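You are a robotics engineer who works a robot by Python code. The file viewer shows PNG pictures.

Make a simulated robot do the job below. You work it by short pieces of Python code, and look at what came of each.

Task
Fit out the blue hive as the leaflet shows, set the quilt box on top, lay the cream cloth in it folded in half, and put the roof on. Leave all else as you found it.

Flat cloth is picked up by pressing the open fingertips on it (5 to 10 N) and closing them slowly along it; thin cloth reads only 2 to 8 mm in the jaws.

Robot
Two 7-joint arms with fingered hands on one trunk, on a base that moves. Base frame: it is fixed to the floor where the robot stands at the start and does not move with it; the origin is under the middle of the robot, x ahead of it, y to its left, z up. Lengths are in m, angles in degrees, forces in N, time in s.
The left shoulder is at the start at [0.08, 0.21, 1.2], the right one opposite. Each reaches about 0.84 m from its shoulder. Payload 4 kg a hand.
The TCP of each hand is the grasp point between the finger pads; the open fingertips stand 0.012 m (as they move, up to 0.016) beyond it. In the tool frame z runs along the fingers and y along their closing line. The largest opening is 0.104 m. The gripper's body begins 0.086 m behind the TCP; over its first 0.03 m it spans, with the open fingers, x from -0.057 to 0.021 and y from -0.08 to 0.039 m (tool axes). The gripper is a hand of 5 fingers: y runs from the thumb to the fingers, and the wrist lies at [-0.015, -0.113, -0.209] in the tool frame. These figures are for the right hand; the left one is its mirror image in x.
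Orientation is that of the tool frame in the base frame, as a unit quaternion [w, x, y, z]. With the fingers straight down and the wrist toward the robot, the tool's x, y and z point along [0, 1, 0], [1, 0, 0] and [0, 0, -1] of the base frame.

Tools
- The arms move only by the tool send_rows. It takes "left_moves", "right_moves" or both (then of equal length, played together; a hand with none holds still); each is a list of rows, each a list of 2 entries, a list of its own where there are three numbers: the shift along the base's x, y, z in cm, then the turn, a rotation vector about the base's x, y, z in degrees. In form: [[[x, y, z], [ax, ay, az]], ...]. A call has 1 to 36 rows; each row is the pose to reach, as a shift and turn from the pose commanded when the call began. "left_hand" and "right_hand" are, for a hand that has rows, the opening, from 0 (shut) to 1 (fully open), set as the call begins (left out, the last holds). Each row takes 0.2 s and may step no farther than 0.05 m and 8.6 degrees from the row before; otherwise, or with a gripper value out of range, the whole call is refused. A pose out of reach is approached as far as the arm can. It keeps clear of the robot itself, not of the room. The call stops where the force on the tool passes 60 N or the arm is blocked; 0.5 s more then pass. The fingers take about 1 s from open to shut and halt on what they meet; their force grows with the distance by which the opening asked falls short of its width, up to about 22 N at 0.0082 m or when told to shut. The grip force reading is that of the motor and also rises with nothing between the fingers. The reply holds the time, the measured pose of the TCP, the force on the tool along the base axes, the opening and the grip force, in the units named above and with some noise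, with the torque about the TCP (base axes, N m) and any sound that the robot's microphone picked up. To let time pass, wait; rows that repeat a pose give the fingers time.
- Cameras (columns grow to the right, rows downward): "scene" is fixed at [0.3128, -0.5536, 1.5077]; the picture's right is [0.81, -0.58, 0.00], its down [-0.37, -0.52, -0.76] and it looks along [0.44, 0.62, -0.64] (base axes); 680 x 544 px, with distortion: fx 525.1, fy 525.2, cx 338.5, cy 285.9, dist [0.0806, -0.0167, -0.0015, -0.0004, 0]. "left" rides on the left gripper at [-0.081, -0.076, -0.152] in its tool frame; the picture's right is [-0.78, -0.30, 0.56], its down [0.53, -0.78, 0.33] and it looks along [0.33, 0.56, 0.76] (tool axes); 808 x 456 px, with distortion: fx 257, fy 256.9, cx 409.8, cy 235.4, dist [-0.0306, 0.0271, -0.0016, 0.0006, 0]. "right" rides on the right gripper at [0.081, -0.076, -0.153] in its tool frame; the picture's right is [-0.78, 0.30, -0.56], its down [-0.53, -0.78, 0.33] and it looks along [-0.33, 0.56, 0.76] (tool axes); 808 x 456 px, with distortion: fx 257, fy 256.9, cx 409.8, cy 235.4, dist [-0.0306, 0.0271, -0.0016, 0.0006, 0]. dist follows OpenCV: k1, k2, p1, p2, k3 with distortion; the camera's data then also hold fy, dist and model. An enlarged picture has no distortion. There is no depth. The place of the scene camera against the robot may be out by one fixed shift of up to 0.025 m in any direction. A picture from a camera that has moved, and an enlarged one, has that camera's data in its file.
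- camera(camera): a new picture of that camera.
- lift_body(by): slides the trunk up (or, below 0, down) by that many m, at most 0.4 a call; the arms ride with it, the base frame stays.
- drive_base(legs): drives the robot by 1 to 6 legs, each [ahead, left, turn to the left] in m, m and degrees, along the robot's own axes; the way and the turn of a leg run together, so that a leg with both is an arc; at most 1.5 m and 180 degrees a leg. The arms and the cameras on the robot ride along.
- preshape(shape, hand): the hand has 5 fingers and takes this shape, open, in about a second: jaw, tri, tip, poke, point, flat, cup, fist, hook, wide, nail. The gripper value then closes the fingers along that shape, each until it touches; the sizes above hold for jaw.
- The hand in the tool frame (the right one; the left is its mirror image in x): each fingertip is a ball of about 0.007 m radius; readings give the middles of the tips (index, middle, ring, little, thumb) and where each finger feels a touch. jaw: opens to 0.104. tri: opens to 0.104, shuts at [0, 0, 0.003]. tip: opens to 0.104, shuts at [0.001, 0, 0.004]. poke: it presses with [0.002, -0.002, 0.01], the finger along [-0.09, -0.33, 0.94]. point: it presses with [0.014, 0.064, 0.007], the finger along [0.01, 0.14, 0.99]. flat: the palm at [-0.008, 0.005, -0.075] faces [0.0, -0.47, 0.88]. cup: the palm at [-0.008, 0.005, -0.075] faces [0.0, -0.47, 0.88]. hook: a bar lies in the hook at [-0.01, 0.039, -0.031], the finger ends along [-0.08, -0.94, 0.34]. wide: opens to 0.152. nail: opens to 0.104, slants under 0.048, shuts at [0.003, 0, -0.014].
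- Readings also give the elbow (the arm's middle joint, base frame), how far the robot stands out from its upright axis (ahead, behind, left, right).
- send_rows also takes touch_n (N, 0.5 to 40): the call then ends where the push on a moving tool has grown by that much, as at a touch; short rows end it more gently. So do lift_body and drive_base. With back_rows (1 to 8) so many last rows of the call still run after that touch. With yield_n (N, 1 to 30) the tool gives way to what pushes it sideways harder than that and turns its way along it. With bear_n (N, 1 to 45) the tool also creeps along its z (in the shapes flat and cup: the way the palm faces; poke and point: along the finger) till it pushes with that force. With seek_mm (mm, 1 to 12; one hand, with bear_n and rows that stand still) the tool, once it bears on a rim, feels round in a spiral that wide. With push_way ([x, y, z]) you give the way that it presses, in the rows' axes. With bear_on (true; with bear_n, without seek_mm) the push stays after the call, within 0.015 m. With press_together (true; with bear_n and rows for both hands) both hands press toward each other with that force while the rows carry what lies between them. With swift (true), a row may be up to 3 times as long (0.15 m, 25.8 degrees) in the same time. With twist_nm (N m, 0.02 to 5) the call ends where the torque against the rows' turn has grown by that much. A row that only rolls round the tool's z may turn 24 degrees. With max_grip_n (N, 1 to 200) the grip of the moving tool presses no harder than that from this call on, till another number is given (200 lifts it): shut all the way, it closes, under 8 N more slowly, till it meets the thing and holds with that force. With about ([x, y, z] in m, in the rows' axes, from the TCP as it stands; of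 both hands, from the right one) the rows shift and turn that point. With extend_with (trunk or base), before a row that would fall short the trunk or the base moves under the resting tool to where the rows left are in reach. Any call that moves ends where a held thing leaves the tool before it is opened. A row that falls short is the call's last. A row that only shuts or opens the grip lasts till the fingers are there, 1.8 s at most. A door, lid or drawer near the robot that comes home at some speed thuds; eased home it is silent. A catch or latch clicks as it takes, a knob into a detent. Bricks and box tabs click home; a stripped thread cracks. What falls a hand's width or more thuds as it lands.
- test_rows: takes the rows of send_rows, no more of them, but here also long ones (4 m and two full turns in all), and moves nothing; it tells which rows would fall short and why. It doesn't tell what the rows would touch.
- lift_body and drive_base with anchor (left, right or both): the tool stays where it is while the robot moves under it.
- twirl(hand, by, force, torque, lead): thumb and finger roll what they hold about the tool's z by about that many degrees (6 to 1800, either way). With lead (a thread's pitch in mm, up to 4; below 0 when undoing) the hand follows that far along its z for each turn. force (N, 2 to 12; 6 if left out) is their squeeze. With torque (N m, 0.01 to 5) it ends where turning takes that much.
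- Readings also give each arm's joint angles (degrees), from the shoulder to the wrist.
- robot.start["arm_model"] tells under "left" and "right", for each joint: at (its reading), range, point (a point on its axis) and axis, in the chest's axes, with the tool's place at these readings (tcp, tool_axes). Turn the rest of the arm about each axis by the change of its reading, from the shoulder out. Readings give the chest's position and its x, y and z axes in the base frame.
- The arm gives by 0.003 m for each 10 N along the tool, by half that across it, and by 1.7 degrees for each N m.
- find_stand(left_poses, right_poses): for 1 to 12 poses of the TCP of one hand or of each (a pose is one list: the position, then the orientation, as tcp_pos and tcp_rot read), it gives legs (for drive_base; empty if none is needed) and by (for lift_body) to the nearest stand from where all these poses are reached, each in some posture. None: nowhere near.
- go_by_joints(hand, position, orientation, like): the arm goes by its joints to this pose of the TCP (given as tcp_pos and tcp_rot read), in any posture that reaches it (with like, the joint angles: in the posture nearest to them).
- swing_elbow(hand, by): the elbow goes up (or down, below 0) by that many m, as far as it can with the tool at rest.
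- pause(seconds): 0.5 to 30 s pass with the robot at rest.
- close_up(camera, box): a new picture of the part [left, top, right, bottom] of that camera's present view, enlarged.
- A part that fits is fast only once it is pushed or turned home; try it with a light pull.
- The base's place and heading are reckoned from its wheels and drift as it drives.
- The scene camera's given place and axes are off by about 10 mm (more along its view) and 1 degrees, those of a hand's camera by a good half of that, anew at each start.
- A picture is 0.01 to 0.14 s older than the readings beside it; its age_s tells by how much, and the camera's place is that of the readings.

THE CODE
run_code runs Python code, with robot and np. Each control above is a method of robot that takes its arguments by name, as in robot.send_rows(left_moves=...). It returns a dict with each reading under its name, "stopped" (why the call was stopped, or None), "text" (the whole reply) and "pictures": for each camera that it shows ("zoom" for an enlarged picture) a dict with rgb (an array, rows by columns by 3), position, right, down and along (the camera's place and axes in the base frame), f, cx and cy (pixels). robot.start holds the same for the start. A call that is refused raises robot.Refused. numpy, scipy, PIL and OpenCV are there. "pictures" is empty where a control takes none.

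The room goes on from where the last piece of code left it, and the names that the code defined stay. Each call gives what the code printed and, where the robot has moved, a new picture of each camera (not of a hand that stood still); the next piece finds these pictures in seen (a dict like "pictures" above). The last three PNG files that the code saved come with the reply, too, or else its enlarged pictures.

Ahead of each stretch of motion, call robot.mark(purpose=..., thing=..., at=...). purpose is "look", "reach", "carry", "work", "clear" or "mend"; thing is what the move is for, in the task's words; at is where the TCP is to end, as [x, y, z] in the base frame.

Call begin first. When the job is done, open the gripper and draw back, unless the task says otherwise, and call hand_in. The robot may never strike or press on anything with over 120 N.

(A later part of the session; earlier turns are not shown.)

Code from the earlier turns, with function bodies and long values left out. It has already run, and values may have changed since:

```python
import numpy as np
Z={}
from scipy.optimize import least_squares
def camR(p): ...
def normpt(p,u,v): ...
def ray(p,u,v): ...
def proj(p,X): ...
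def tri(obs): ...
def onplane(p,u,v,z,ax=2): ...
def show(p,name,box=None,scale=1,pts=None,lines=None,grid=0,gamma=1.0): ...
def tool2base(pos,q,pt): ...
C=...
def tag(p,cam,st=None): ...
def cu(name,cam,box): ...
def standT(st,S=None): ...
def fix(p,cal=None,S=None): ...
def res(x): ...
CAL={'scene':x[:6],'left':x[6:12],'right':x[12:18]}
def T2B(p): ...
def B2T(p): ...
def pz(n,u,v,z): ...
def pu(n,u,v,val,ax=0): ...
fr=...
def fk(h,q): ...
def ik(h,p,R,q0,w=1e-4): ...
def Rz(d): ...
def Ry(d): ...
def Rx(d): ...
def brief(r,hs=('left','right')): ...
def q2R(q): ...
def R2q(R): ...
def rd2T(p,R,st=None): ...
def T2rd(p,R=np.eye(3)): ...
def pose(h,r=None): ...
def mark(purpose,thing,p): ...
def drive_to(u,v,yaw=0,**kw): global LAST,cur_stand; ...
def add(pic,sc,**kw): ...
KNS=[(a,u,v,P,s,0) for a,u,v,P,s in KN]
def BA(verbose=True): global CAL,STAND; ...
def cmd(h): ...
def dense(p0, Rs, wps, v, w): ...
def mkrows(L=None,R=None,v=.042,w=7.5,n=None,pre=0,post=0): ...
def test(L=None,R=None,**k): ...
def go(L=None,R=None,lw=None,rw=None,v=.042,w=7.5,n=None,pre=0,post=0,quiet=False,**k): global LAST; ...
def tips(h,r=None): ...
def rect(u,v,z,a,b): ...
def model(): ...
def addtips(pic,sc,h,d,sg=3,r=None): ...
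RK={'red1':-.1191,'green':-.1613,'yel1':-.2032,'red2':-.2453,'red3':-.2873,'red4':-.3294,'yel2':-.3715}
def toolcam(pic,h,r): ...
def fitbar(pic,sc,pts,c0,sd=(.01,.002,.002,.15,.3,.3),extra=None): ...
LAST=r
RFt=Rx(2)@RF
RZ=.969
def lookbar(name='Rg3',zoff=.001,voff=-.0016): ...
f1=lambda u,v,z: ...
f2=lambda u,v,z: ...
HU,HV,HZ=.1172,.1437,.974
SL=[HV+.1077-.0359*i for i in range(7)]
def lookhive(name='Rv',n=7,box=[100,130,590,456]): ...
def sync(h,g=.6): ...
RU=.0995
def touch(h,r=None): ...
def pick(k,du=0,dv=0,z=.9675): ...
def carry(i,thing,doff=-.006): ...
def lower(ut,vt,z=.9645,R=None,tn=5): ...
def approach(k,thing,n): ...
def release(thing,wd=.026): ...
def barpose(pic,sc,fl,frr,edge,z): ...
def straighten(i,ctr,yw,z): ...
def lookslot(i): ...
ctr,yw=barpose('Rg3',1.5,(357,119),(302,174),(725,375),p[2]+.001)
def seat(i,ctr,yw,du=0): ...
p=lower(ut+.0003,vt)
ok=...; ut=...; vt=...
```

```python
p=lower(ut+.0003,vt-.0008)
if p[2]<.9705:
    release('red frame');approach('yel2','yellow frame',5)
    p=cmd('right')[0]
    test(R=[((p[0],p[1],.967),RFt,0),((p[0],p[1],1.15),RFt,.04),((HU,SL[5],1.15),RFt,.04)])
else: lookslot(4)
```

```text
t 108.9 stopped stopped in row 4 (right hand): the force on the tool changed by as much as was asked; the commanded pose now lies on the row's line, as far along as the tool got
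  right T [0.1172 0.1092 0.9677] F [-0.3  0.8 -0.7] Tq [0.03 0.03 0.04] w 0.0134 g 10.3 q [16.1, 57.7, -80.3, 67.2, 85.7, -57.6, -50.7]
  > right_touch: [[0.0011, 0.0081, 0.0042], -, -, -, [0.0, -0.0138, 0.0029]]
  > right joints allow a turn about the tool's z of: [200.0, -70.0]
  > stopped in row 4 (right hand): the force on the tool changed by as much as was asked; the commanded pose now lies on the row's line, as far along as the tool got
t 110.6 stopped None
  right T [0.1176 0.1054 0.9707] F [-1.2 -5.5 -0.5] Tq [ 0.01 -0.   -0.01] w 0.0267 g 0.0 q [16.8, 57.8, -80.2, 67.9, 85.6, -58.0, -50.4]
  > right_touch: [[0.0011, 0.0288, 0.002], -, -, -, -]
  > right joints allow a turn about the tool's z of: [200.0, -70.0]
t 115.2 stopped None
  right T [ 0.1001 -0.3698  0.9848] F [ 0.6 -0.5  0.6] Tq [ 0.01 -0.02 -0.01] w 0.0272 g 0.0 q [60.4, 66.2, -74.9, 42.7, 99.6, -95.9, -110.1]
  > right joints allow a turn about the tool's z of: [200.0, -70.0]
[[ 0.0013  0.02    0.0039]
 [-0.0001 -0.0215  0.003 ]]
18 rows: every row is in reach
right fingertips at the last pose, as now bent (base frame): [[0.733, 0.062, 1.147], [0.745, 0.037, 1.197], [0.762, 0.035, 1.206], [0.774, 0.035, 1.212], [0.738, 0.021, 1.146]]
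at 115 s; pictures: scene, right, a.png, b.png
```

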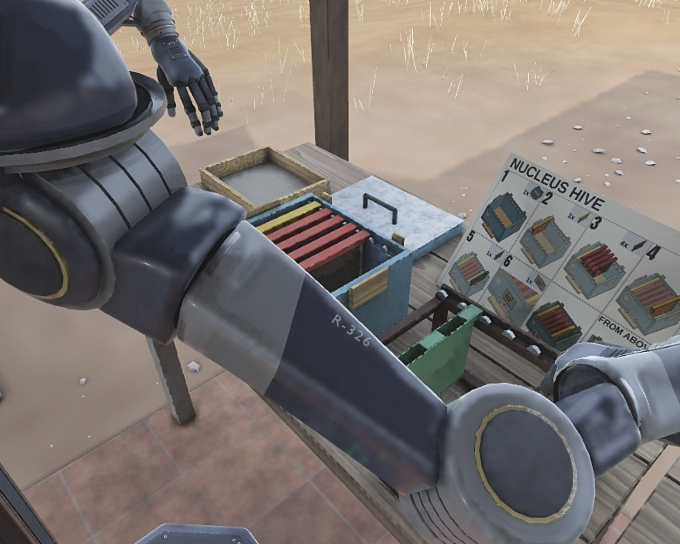

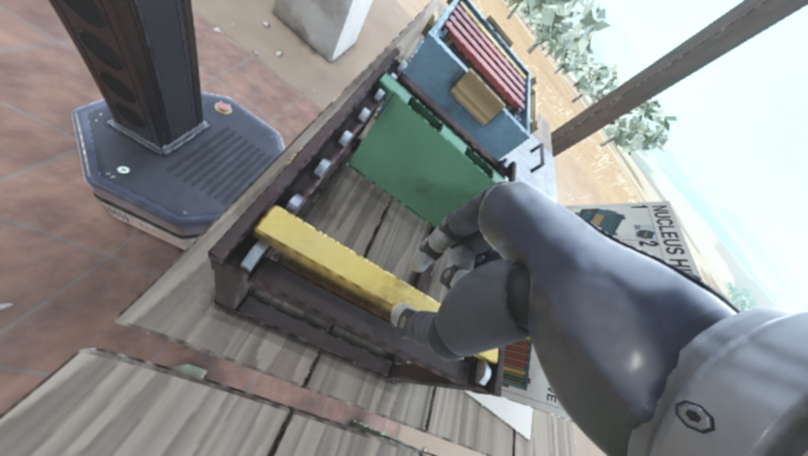

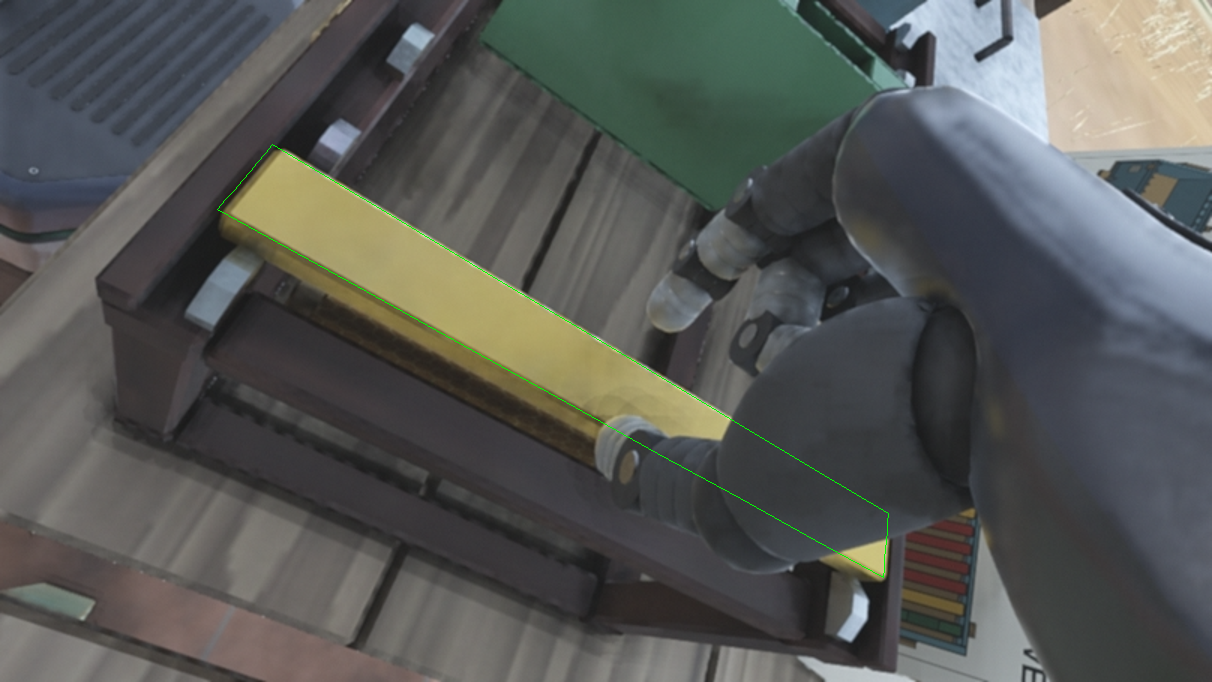

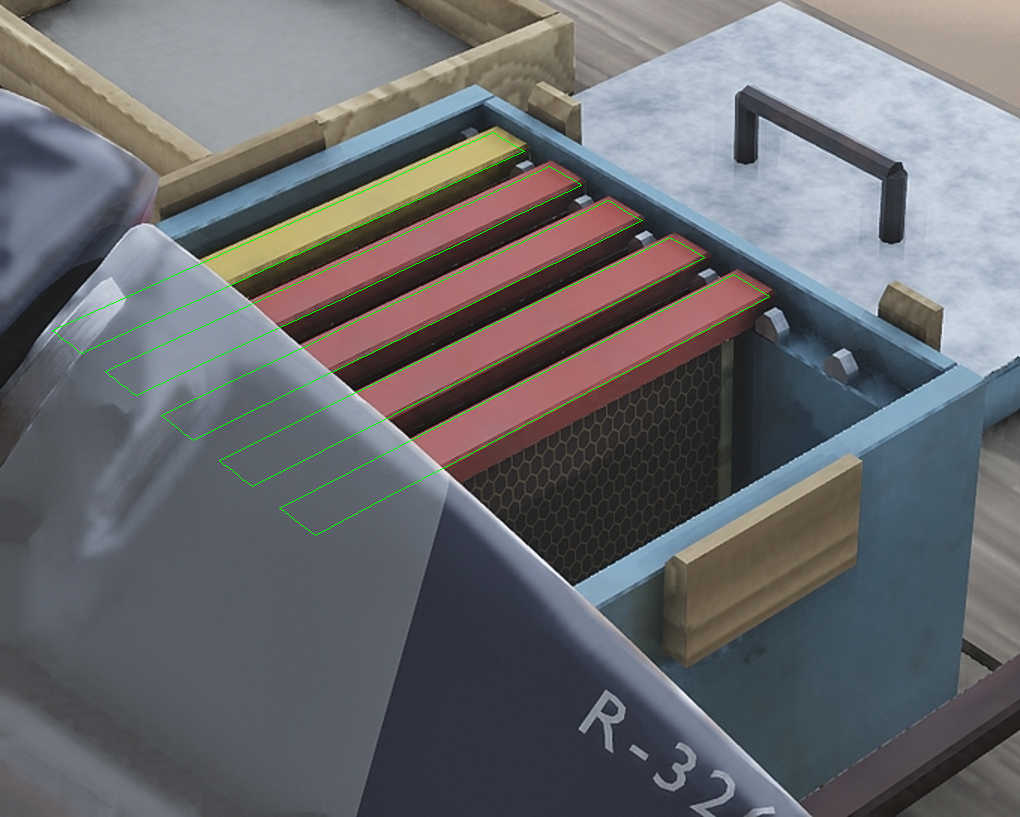

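```python
def pick(k,du=0,dv=0,z=.9675,g=10):
    r=go(R=[((RU-.0005+du,RK[k]+.0005+dv,z),RFt)],v=.008,touch_n=7,quiet=True);brief(r,['right'])
    T=tips('right');print('tips z',T[[0,4],2])
    if T[[0,4],2].max()>.9668: return False
    r=go(R=[(cmd('right')[0],None)],n=1,rw=0,max_grip_n=g)
    t=touch('right');return t[0] is not None and t[4] is not None and r['right_gripper_width']>.011
ok=pick('yel2',du=.0007,g=15);print(ok)
if ok: ut,vt=carry(5,'yellow frame',doff=-.010)
```

```text
t 116.6 stopped None
  right T [ 0.099  -0.3704  0.9667] F [-0.4  0.5  0.9] Tq [-0.02 -0.01 -0.01] w 0.0272 g 0.0 q [59.4, 64.9, -74.9, 40.0, 98.8, -94.9, -112.5]
  > right joints allow a turn about the tool's z of: [270.0, -60.0]
tips z [0.9635 0.963 ]
t 117.9 stopped None
  right T [ 0.0996 -0.3725  0.9665] F [-0.3 -1.3  1.1] Tq [-0.    0.06  0.01] w 0.0164 g 15.2 q [59.4, 64.9, -74.9, 40.0, 98.7, -94.9, -112.5]
  > right_touch: [[0.0001, 0.0102, 0.0038], -, -, -, [-0.0011, -0.0117, 0.0029]]
  > right joints allow a turn about the tool's z of: [270.0, -60.0]
True
t 124.0 stopped None
  right T [0.1154 0.0714 0.9964] F [ 0.6 -0.4 -4.6] Tq [ 0.02 -0.01  0.02] w 0.0153 g 14.7 q [23.9, 62.2, -84.2, 73.7, 90.6, -59.5, -50.2]
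  > right_touch: [[0.0021, 0.0106, 0.0039], -, -, -, [0.0026, -0.0111, 0.0031]]
  > right joints allow a turn about the tool's z of: [210.0, -120.0]
at 124 s; pictures: scene, right, a.png
```

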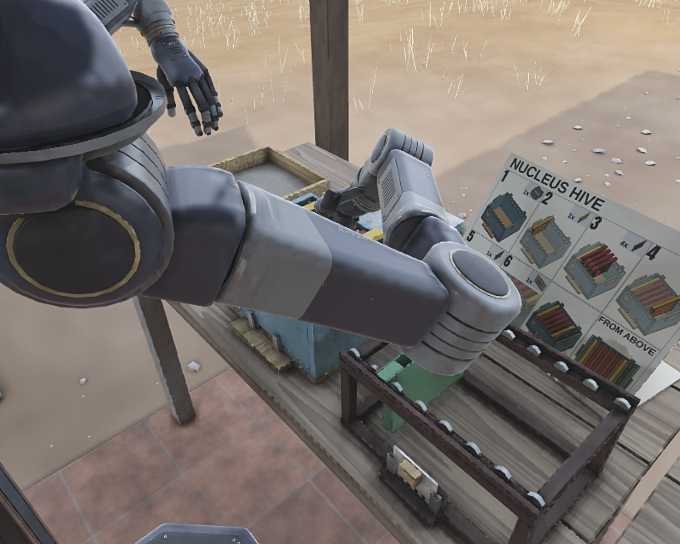

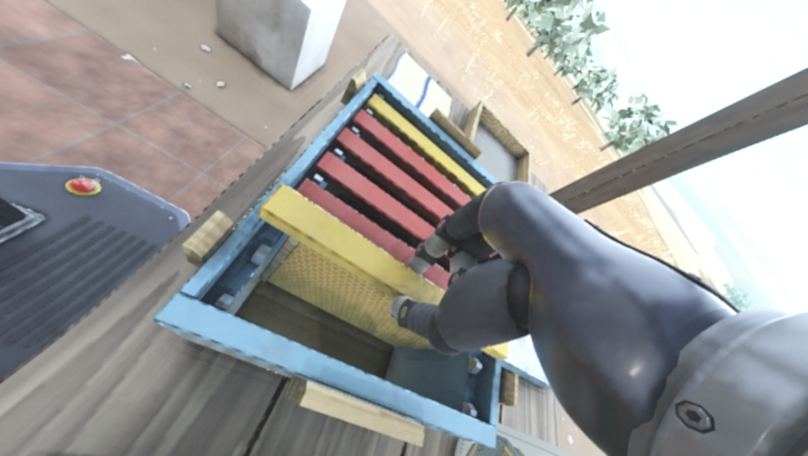

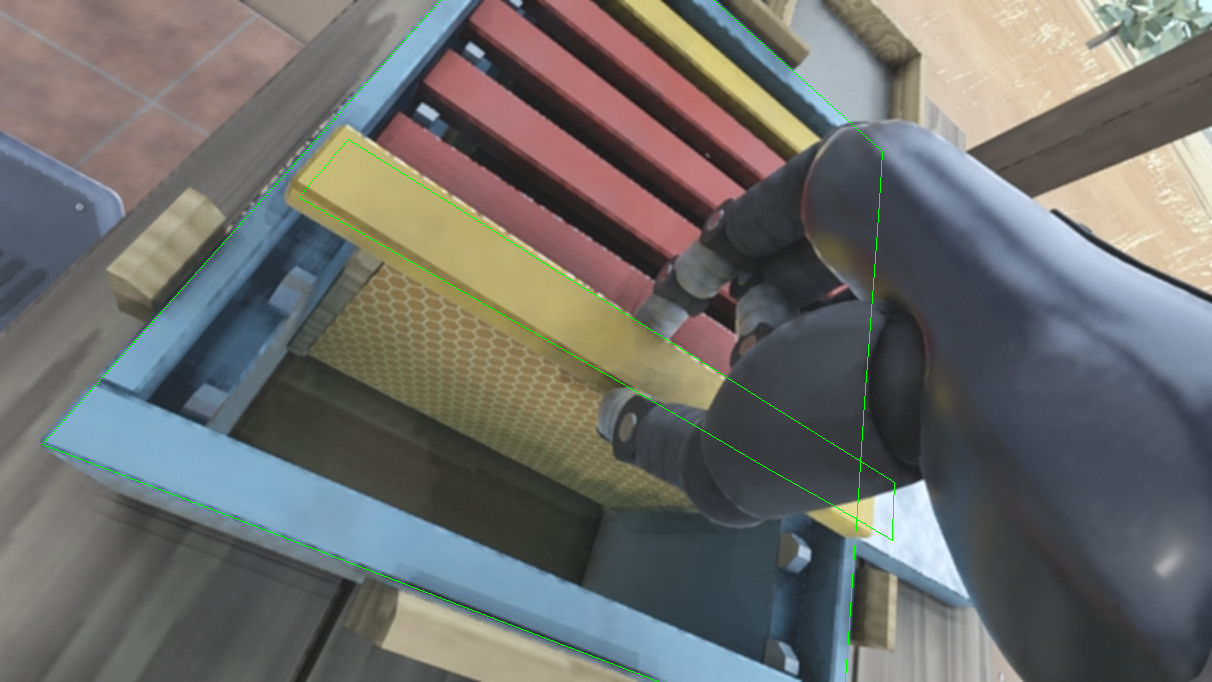

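```python
p,R=pose('right')
cb,Rb=fitbar('Rg3',1.5,dict(fl=(345,125),fr=(291,182),br=(872,531),sb=(290,352)),p+[-.002,-.0003,.002],sd=(.002,.001,.001,.03,.1,.1),extra={'sb':(-.086,-.009,-.138)})
print(p)
```

```text
bar [0.1147 0.0726 0.9976] rot [0.36 2.37 0.28] res [-0.8 -0.1  0.3  0.4  1.4  0.9 -1.  -0.8  0.7  1.5 -0.8  0.2  0.4  0. ]
[0.1154 0.0714 0.9964]
at 124 s; pictures: none, as the robot has not moved
```

```python
p,R=pose('right')
p=lower(p[0]+(HU-cb[0]),p[1]+(SL[5]-.0005-cb[1]),R=Ry(-2.2)@cmd('right')[1],tn=7)
lookslot(5)
if p[2]<.9705:
    release('yellow frame');approach('green','green feeder',6)
```

```text
t 126.2 stopped stopped in row 4 (right hand): the force on the tool changed by as much as was asked; the commanded pose now lies on the row's line, as far along as the tool got
  right T [0.1175 0.0709 0.9679] F [-1.4  0.9 -2.3] Tq [0.02 0.01 0.02] w 0.0159 g 14.9 q [24.2, 58.8, -85.2, 72.1, 88.0, -56.5, -53.3]
  > right_touch: [[0.002, 0.012, 0.0041], -, -, -, [0.0022, -0.0115, 0.0029]]
  > right joints allow a turn about the tool's z of: [220.0, -120.0]
  > stopped in row 4 (right hand): the force on the tool changed by as much as was asked; the commanded pose now lies on the row's line, as far along as the tool got
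[[ 0.002   0.0158  0.0043]
 [ 0.0016 -0.0162  0.0029]]
t 127.8 stopped None
  right T [0.1169 0.0681 0.971 ] F [ 0.3 -0.8 -0.1] Tq [-0.02  0.01 -0.01] w 0.0289 g 0.1 q [24.7, 58.9, -85.0, 72.5, 88.0, -56.9, -53.4]
  > right_touch: [[0.0031, 0.03, 0.0034], -, -, -, -]
  > right joints allow a turn about the tool's z of: [220.0, -120.0]
t 131.0 stopped None
  right T [ 0.1001 -0.1603  0.9841] F [ 0.5  1.  -0.8] Tq [-0.02  0.    0.02] w 0.0253 g 0.0 q [57.6, 59.5, -84.9, 76.4, 97.0, -76.3, -77.8]
  > right joints allow a turn about the tool's z of: [160.0, -120.0]
[[ 0.0012  0.0192  0.0041]
 [ 0.001  -0.0209  0.0035]]
at 131 s; pictures: scene, right, a.png, b.png
```

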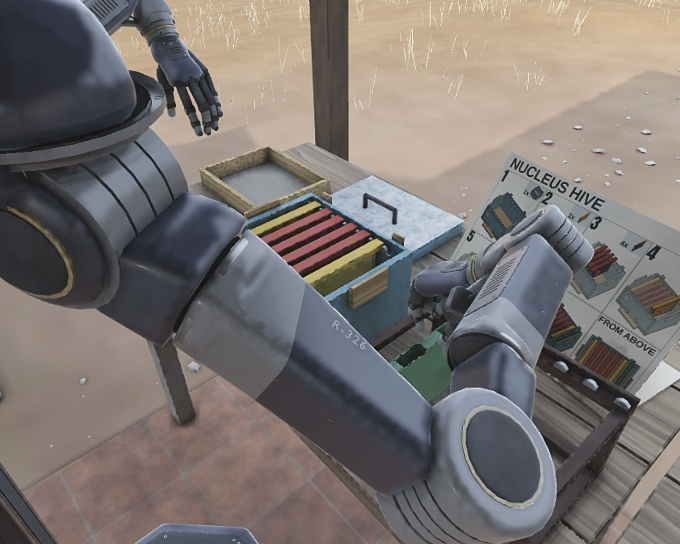

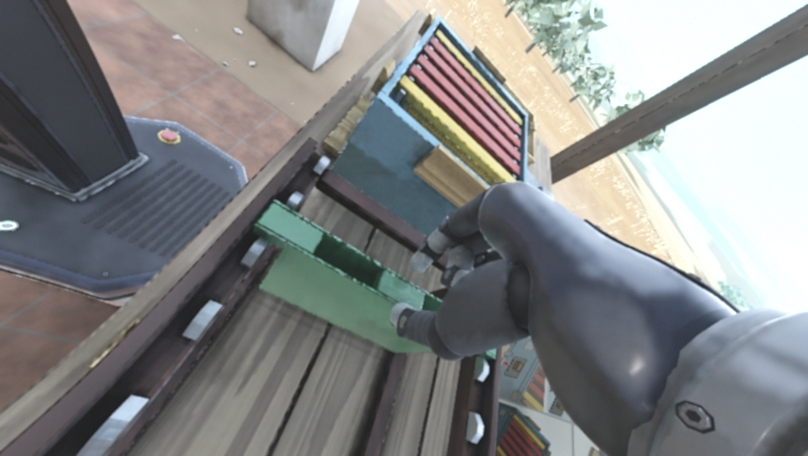

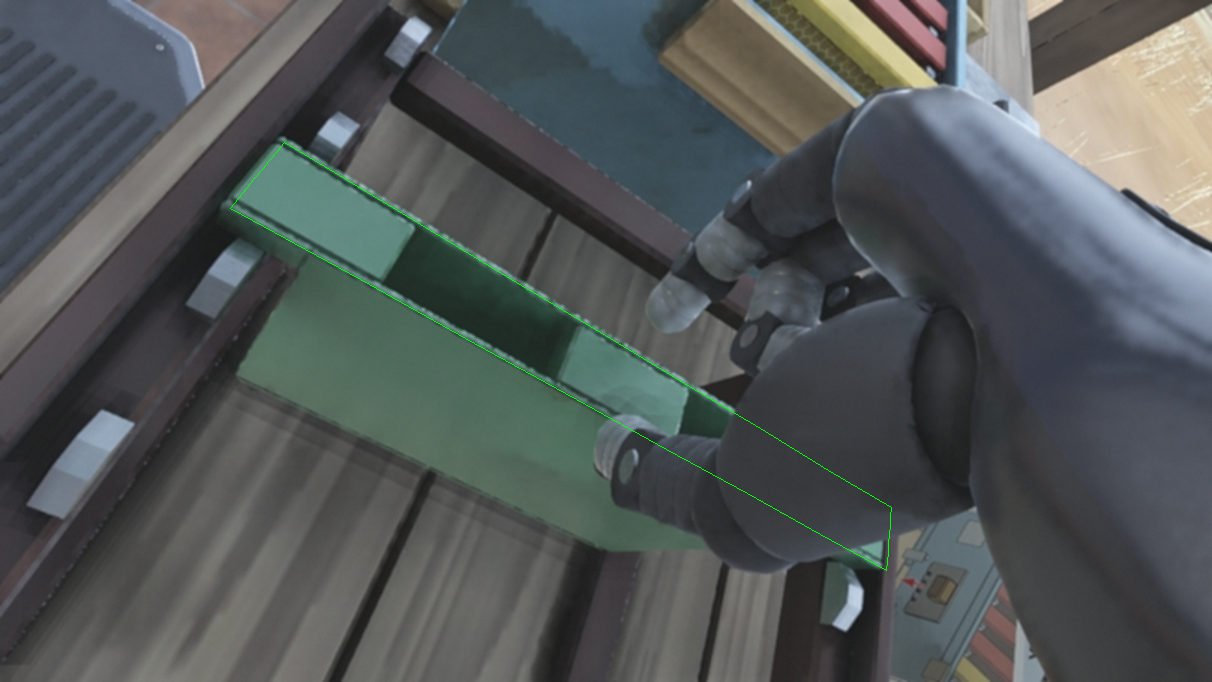

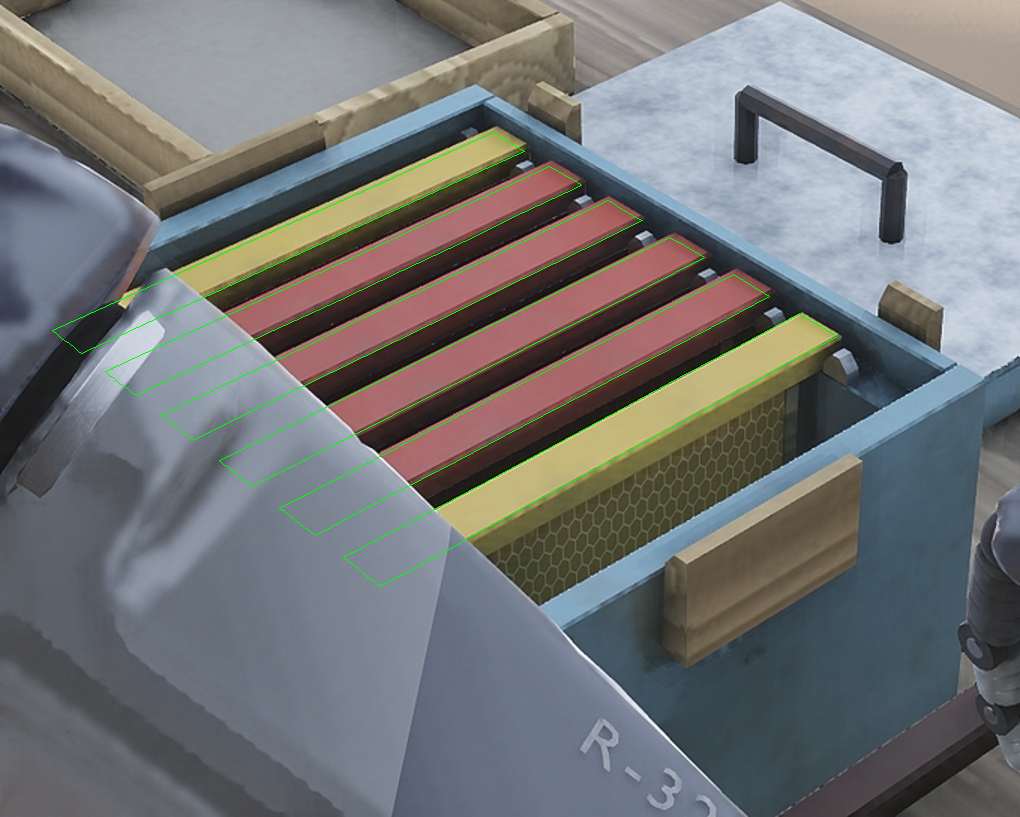

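```python
ok=pick('green',du=.001,dv=.0008,z=.9685,g=14);print(ok)
if ok: ut,vt=carry(6,'green feeder',doff=.002)
```

```text
t 132.1 stopped None
  right T [ 0.1001 -0.1599  0.9683] F [-0.4  0.4 -0.4] Tq [-0.01 -0.03  0.04] w 0.0253 g 0.1 q [56.5, 58.0, -85.1, 73.5, 96.7, -76.1, -80.2]
  > right joints allow a turn about the tool's z of: [160.0, -110.0]
tips z [0.9649 0.964 ]
t 133.0 stopped None
  right T [ 0.1    -0.1602  0.968 ] F [-0.  -1.3  0.4] Tq [ 0.    0.02 -0.02] w 0.0164 g 13.8 q [56.6, 58.0, -85.2, 73.6, 96.6, -76.1, -80.2]
  > right_touch: [[0.001, 0.0097, 0.0039], -, -, -, [0.0004, -0.0126, 0.0031]]
  > right joints allow a turn about the tool's z of: [160.0, -110.0]
True
t 137.6 stopped None
  right T [0.1164 0.0363 0.9976] F [ 0.9  1.3 -2.1] Tq [ 0.01 -0.01 -0.01] w 0.0158 g 13.8 q [29.6, 62.5, -85.3, 75.4, 93.1, -61.3, -54.1]
  > right_touch: [[-0.0004, 0.0098, 0.0039], -, -, -, [-0.0001, -0.0114, 0.0031]]
  > right joints allow a turn about the tool's z of: [210.0, -120.0]
at 138 s; pictures: scene, right, a.png
```

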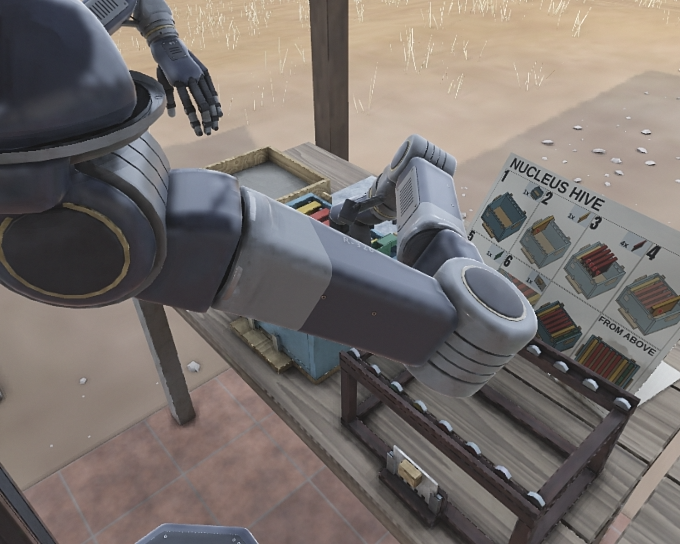

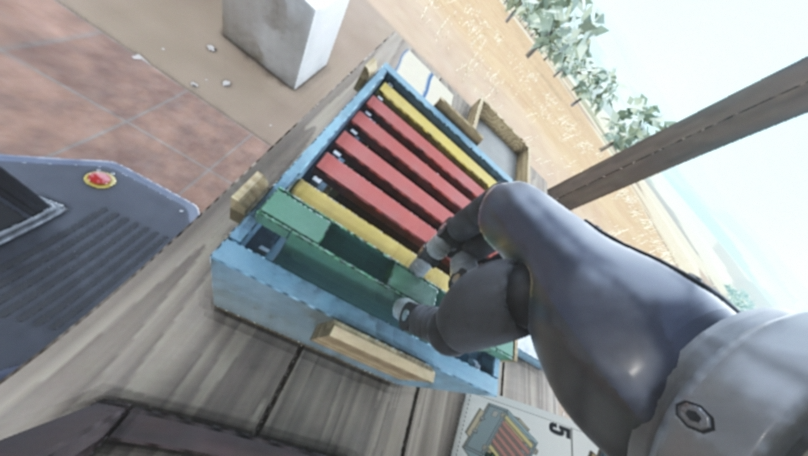

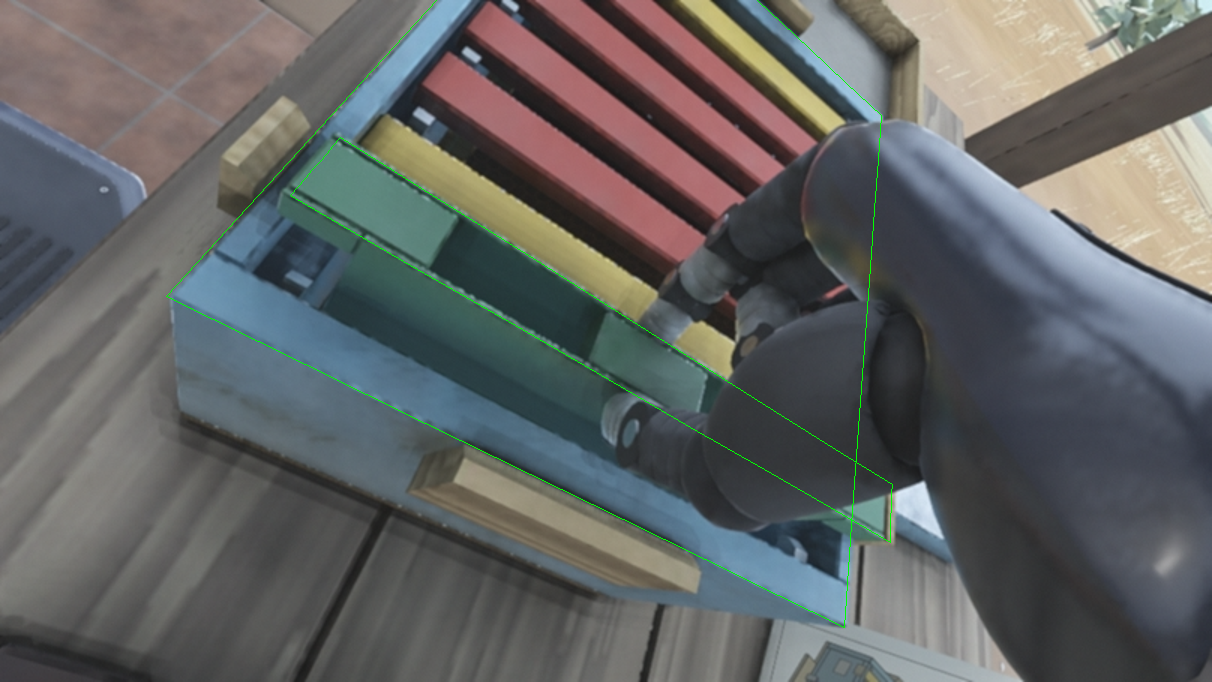

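```python
p=lower(.1172,.0380,tn=5);print(tips('right')[[0,4]])
lookslot(6)
```

```text
t 139.4 stopped stopped in row 4 (right hand): the force on the tool changed by as much as was asked; the commanded pose now lies on the row's line, as far along as the tool got
  right T [0.1163 0.0389 0.9763] F [ 0.6  2.4 -0.5] Tq [ 0.02 -0.   -0.02] w 0.0167 g 14.0 q [28.8, 61.0, -86.7, 73.2, 92.6, -59.2, -56.0]
  > right_touch: [[0.0001, 0.0111, 0.0044], -, -, -, [0.0002, -0.0126, 0.0037]]
  > right joints allow a turn about the tool's z of: [210.0, -120.0]
  > stopped in row 4 (right hand): the force on the tool changed by as much as was asked; the commanded pose now lies on the row's line, as far along as the tool got
[[0.1161 0.0544 0.9728]
 [0.1152 0.0224 0.9727]]
[[ 0.0002  0.0153  0.004 ]
 [ 0.0011 -0.0166  0.003 ]]
at 139 s; pictures: scene, right, a.png
```

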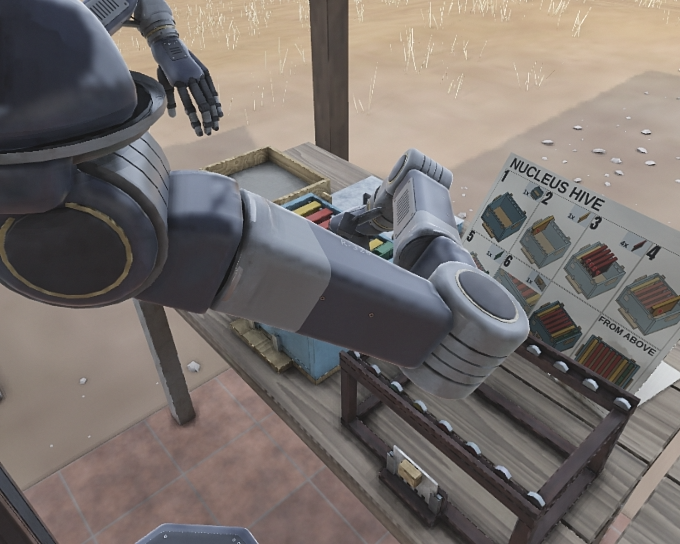

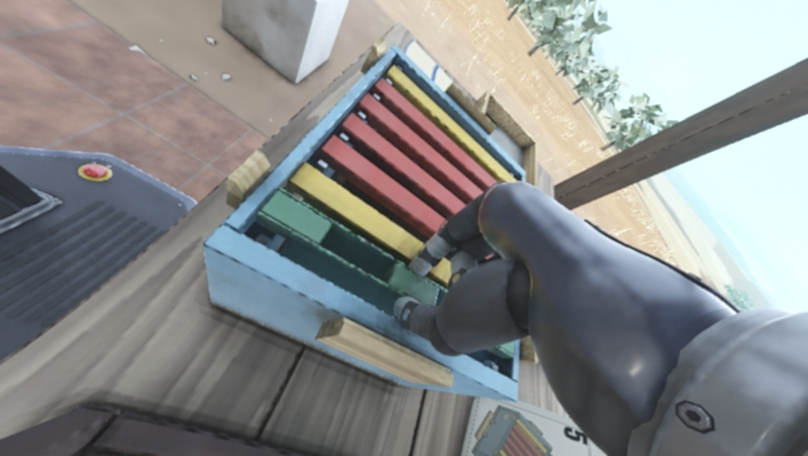

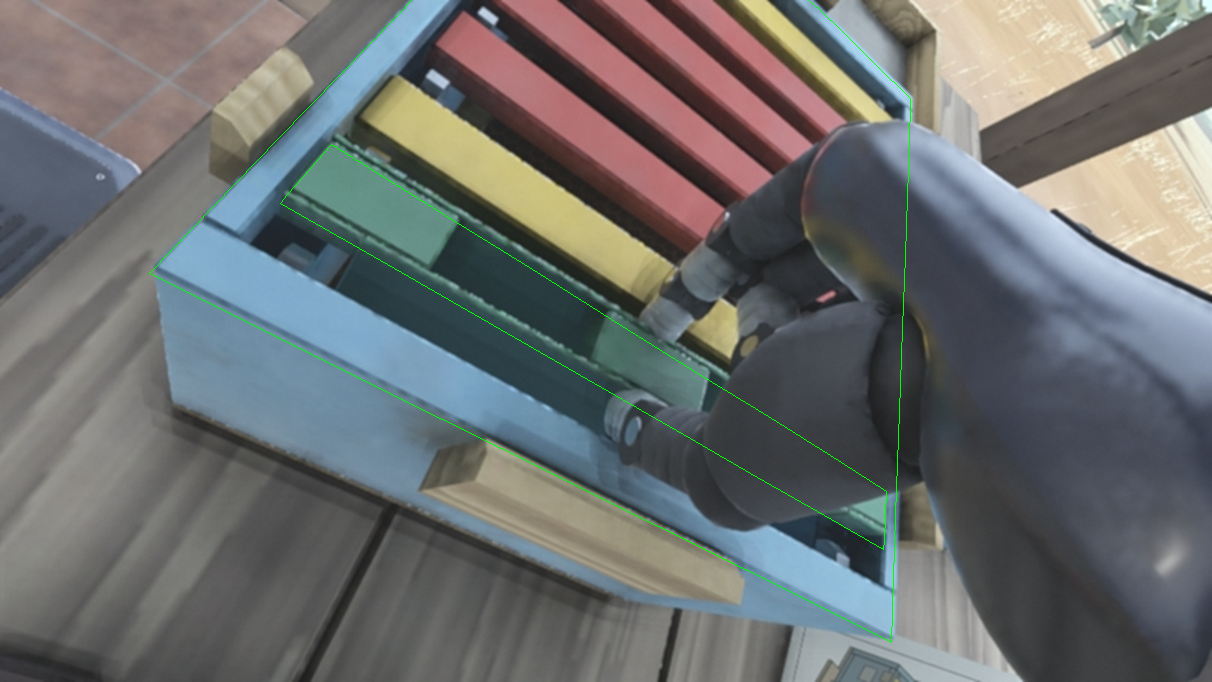

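```python
p,R=cmd('right');mark('clear','green feeder',[.11,.03,1.03])
r=go(R=[(p+[0,.0003,.004],R)],n=3,rw=.025)
r=go(R=[(p+[0,.001,.025],RFt,.015),((.105,.025,1.035),RFt)],v=.025);sync('right',.8)
cu('Rv','right',[190,40,590,420])
show(fix(Z['Rv']),'a',scale=1.5,lines=[rect(HU,SL[i],.968,.106,.01) for i in range(7)]+[rect(HU,HV,HZ,.116,.143)])
```

```text
t 140.5 stopped None
  right T [0.1171 0.0381 0.9803] F [-0.4  2.7 -1.5] Tq [ 0.05 -0.01  0.02] w 0.0258 g 0.0 q [29.0, 61.2, -86.6, 73.6, 92.6, -59.4, -55.7]
  > right_touch: [-, -, -, -, [0.002, -0.023, 0.0056]]
  > right joints allow a turn about the tool's z of: [210.0, -120.0]
t 141.9 stopped None
  right T [0.1071 0.0244 1.0342] F [-0.2  0.2 -0.4] Tq [-0.02  0.    0.01] w 0.0239 g 0.1 q [33.1, 66.2, -84.8, 81.4, 94.8, -63.9, -50.2]
  > right joints allow a turn about the tool's z of: [200.0, -130.0]
at 142 s; pictures: scene, right, a.png
```

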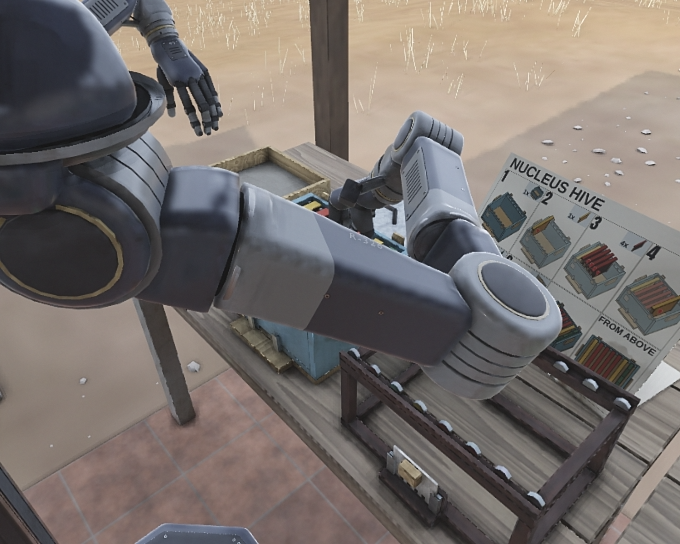

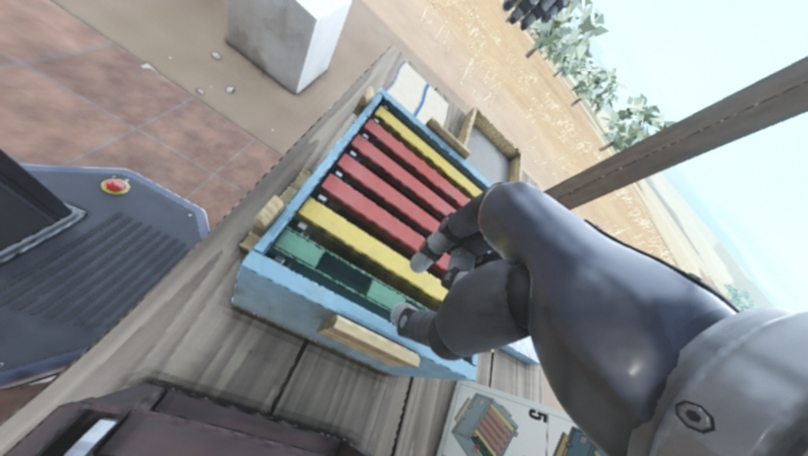

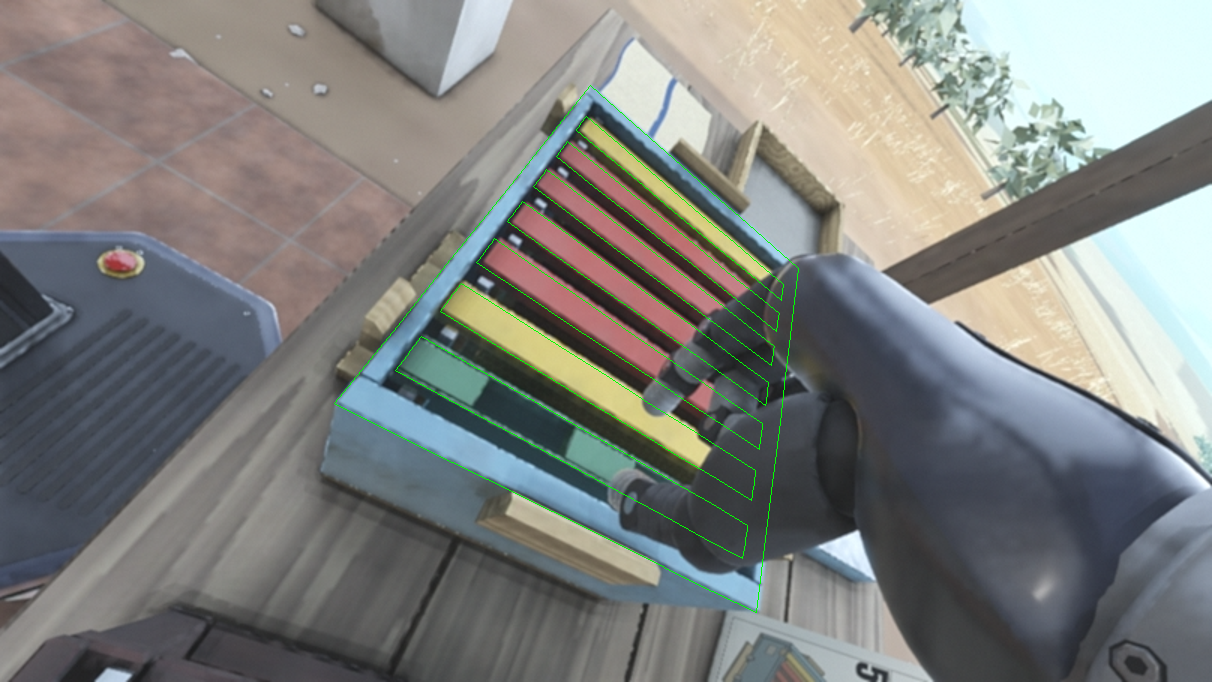

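```python
KP={'hfr_top':(HU-.1162,HV-.143,HZ),'hbr_top':(HU+.1162,HV-.143,HZ),'hbl_top':(HU+.1162,HV+.143,HZ),'hfr_bot':(HU-.1162,HV-.143,.801)}
for k in fr:
    for c,(a,b) in dict(fl=(-1,1),fr=(-1,-1),bl=(1,1),br=(1,-1)).items(): KP[k+'_'+c]=(RU+a*.1057,RK[k]+b*.0098,RZ)
def f(x,det=False):
    cal=dict(CAL,scene=x);r=[]
    for k,P in KP.items():
        for a,u,v in C[k]:
            if a[0]=='S':
                F=fix(Z[a],cal);e=(proj(F,T2B(P))[0]-[u,v])/F['f']*np.linalg.norm(T2B(P)-F['position'])*1000;r+=list(e/(.7 if k[0]=='h' else 1.5))
                if det and k[0]=='h': print(k,a,e.round(1))
    for a,u,v,P,s,st in KNS:
        if a[0]=='S':
            F=fix(Z[a],cal);Rs,t=standT(st);X=Rs@P+t;e=(proj(F,X)[0]-[u,v])/F['f']*np.linalg.norm(X-F['position'])*1000;r+=list(e/1.5)
            if det: print(a,e.round(1))
    return np.array(r)
s=least_squares(f,CAL['scene'],x_scale=.01,loss='soft_l1');print(CAL['scene'],s.x,s.cost);f(s.x,True);CAL['scene']=s.x
cu('S_g2','scene',[375,430,455,520])
for uu in (-.021,-.023,-.025): print('plate',[pu('S_g',u,v,uu) for u,v in [(242,166),(439,344)]],'foot',[pu('S_g',u,v,uu) for u,v in [(272,311),(383,412)]])
print('hive guides',[pu('S_e',u,v,-.007) for u,v in [(212,115),(238,139),(250,215),(349,237),(373,258),(386,340)]])
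print('board',[pu('S_e',u,v,.001) for u,v in [(463,385),(195,141)]])
cu('S_e2','scene',[235,305,290,365])
show(Z['S_g2'],'a',scale=1.5);show(Z['S_e2'],'b',scale=1.5)
```

```text
[ 0.0017 -0.0082 -0.0085  0.0143  0.0032  0.0178] [ 0.0045 -0.0137 -0.009   0.0079 -0.0011  0.0193] 19.683853913427516
hfr_top S_e [-0.2  1.7]
hfr_top S_hf [-0.9  1.5]
hbr_top S_roof [-0.1  0.4]
hbr_top S_hb [-0.1  0.3]
hbl_top S_hb [0.4 0.3]
hfr_bot S_e [-0.8  0.2]
S_lf [-0.5  0.9]
S_lf [-0.7 -0.4]
S_rf [-0.3  1.1]
S_rf [-1.2  2.6]
Sl2 [ 1.  -0.6]
Sl2 [ 1.9 -1.9]
Sl2 [ 1.2 -2.2]
Sl2 [ 0.6 -0.9]
Sl2 [1.6 0.5]
plate [array([-0.021 , -0.2042,  0.8701]), array([-0.021 , -0.283 ,  0.8696])] foot [array([-0.021 , -0.2217,  0.8096]), array([-0.021 , -0.2684,  0.8111])]
plate [array([-0.023 , -0.2058,  0.874 ]), array([-0.023 , -0.2842,  0.8734])] foot [array([-0.023 , -0.2233,  0.8138]), array([-0.023 , -0.2697,  0.8153])]
plate [array([-0.025 , -0.2075,  0.8779]), array([-0.025 , -0.2854,  0.8773])] foot [array([-0.025 , -0.2248,  0.818 ]), array([-0.025 , -0.271 ,  0.8195])]
hive guides [array([-0.007 ,  0.1941,  0.8506]), array([-0.007 ,  0.1781,  0.8502]), array([-0.007 ,  0.1785,  0.8133]), array([-0.007 ,  0.1127,  0.8508]), array([-0.007 ,  0.0992,  0.851 ]), array([-0.007 ,  0.0977,  0.813 ])]
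board [array([0.001 , 0.0658, 0.8108]), array([0.001 , 0.2261, 0.8113])]
at 142 s; pictures: a.png, b.png
```

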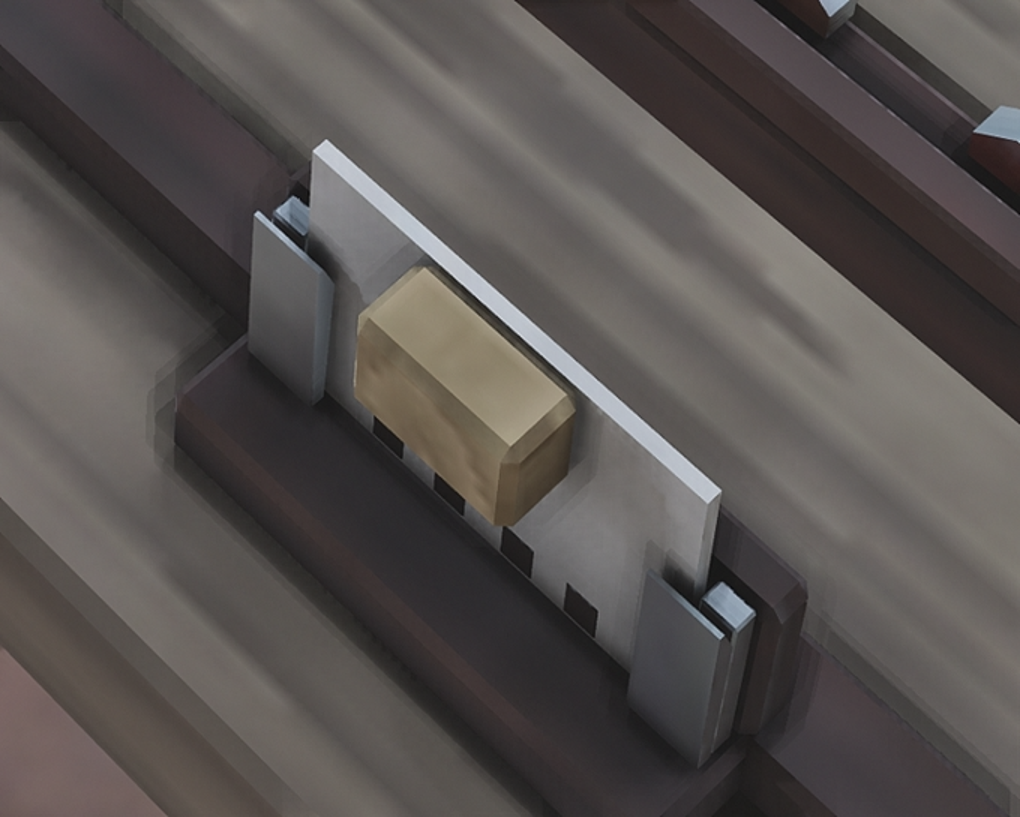

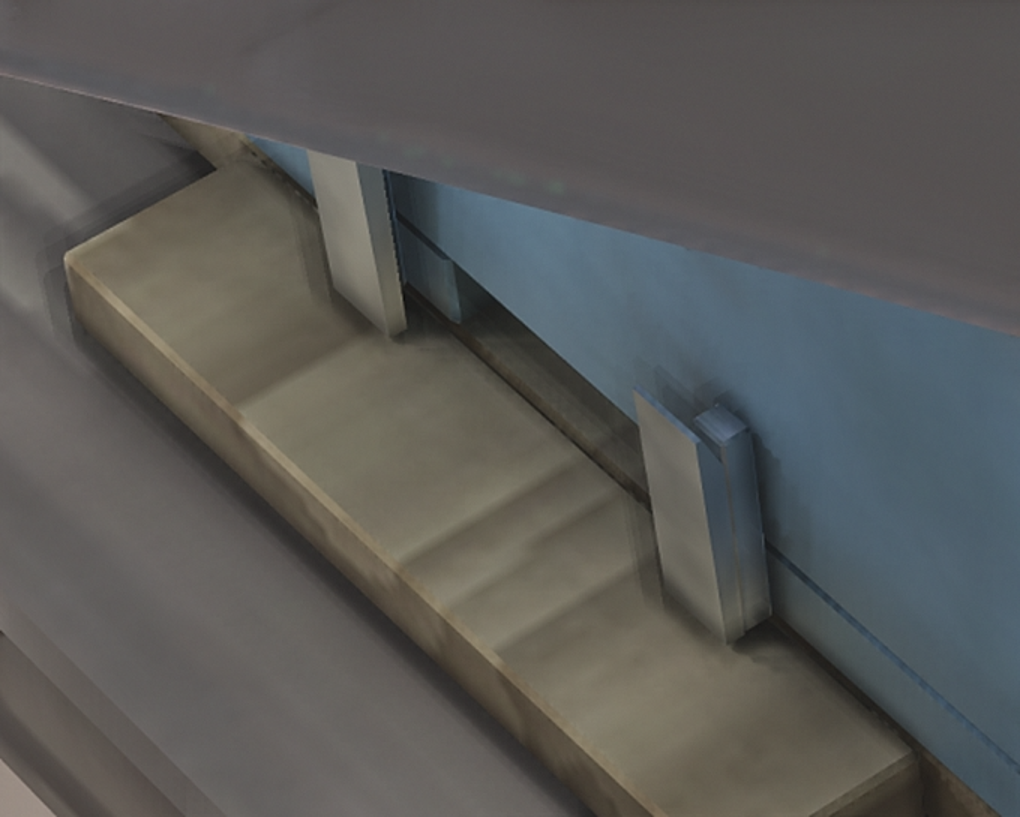

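```python
g=lambda u,v,uu:pu('S_g2',u/1.5,v/1.5,uu)
print('plate',g(314,151,-.0226),g(710,502,-.0226),g(626,672,-.0226))
for uu in (-.0366,-.0386): print('knob',uu,g(360,326,uu),g(502,458,uu),g(497,523,uu),g(357,395,uu))
print('root',g(422,266,-.0226),g(576,402,-.0226),g(568,475,-.0226))
RGb=Ry(-60)@RFt
GV=-.245
wp=[((.0,-.07,1.05),Ry(-20)@RFt,.06),((-.085,-.21,.95),Ry(-52)@RFt,.05),((-.062,GV,.877),RGb)]
test(R=wp)
q=np.array(LAST['right_joint angles']);ch=np.array([-.37,.05,1.35])
for p,R in [w[:2] for w in wp]+[((-.0345,GV,.861),RGb),((-.0345,GV,.905),RGb),((-.06,-.05,.905),RGb),((-.05,.1437,.905),RGb),((-.015,.1437,.905),RGb),((-.015,.1437,.861),RGb)]:
    q,e=ik('right',np.array(p)-ch,R,q,3e-3);print(p,q.round(0),round(e,4),fk('right',q)[2][[3,5]].round(3)+ch)
```

```text
plate [-0.0226 -0.2056  0.8725] [-0.0226 -0.2842  0.8736] [-0.0226 -0.2756  0.8135]
knob -0.0366 [-0.0366 -0.229   0.8676] [-0.0366 -0.2575  0.8673] [-0.0366 -0.2582  0.8503] [-0.0366 -0.2297  0.8497]
knob -0.0386 [-0.0386 -0.2306  0.8717] [-0.0386 -0.2589  0.8714] [-0.0386 -0.2596  0.8545] [-0.0386 -0.2313  0.8539]
root [-0.0226 -0.2284  0.8682] [-0.0226 -0.2592  0.8688] [-0.0226 -0.2598  0.8494]
16 rows: right hand would fall short: row 15, 16 (row 15: joint 7 at its end (1 is at the shoulder); short by 0.019 m and 2.0 degrees; another posture of the arm reaches the last pose; with extend_with the robot looks for a place from which the rows are in reach)
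right fingertips at the last pose, as now bent (base frame): [[0.588, -0.271, 0.876], [0.551, -0.301, 0.91], [0.553, -0.303, 0.927], [0.553, -0.304, 0.941], [0.593, -0.311, 0.875]]
(0.0, -0.07, 1.05) [  75.   65. -104.  121.   77.  -52.  -54.] 0.0001 [[-0.24  -0.428  1.227]
 [-0.056 -0.191  1.248]]
(-0.085, -0.21, 0.95) [ 106.   80. -146.  113.  147.  -17. -171.] 0.0405 [[-0.386 -0.443  1.314]
 [-0.192 -0.317  1.121]]
(-0.062, -0.245, 0.877) [ 106.   66. -140.   95.  139.  -27. -171.] 0.0652 [[-0.382 -0.425  1.243]
 [-0.163 -0.35   1.052]]
(-0.0345, -0.245, 0.861) [ 106.   59. -136.   88.  135.  -31. -171.] 0.0563 [[-0.379 -0.41   1.21 ]
 [-0.145 -0.355  1.029]]
(-0.0345, -0.245, 0.905) [ 106.   66. -136.   96.  140.  -29. -171.] 0.0514 [[-0.383 -0.425  1.244]
 [-0.15  -0.355  1.068]]
(-0.06, -0.05, 0.905) [ 106.   48. -146.  104.  105.  -17. -148.] 0.0599 [[-0.368 -0.382  1.164]
 [-0.151 -0.207  1.05 ]]
(-0.05, 0.1437, 0.905) [  59.   21. -146.   93.  120.   41. -164.] 0.0001 [[-0.238 -0.272  1.078]
 [-0.22   0.023  1.021]]
(-0.015, 0.1437, 0.905) [  58.   21. -138.   91.  124.   34. -168.] 0.0 [[-0.24  -0.267  1.076]
 [-0.185  0.023  1.021]]
(-0.015, 0.1437, 0.861) [  57.   18. -138.   81.  111.   31. -155.] 0.0001 [[-0.246 -0.256  1.071]
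 [-0.185  0.023  0.977]]
at 142 s; pictures: scene
```

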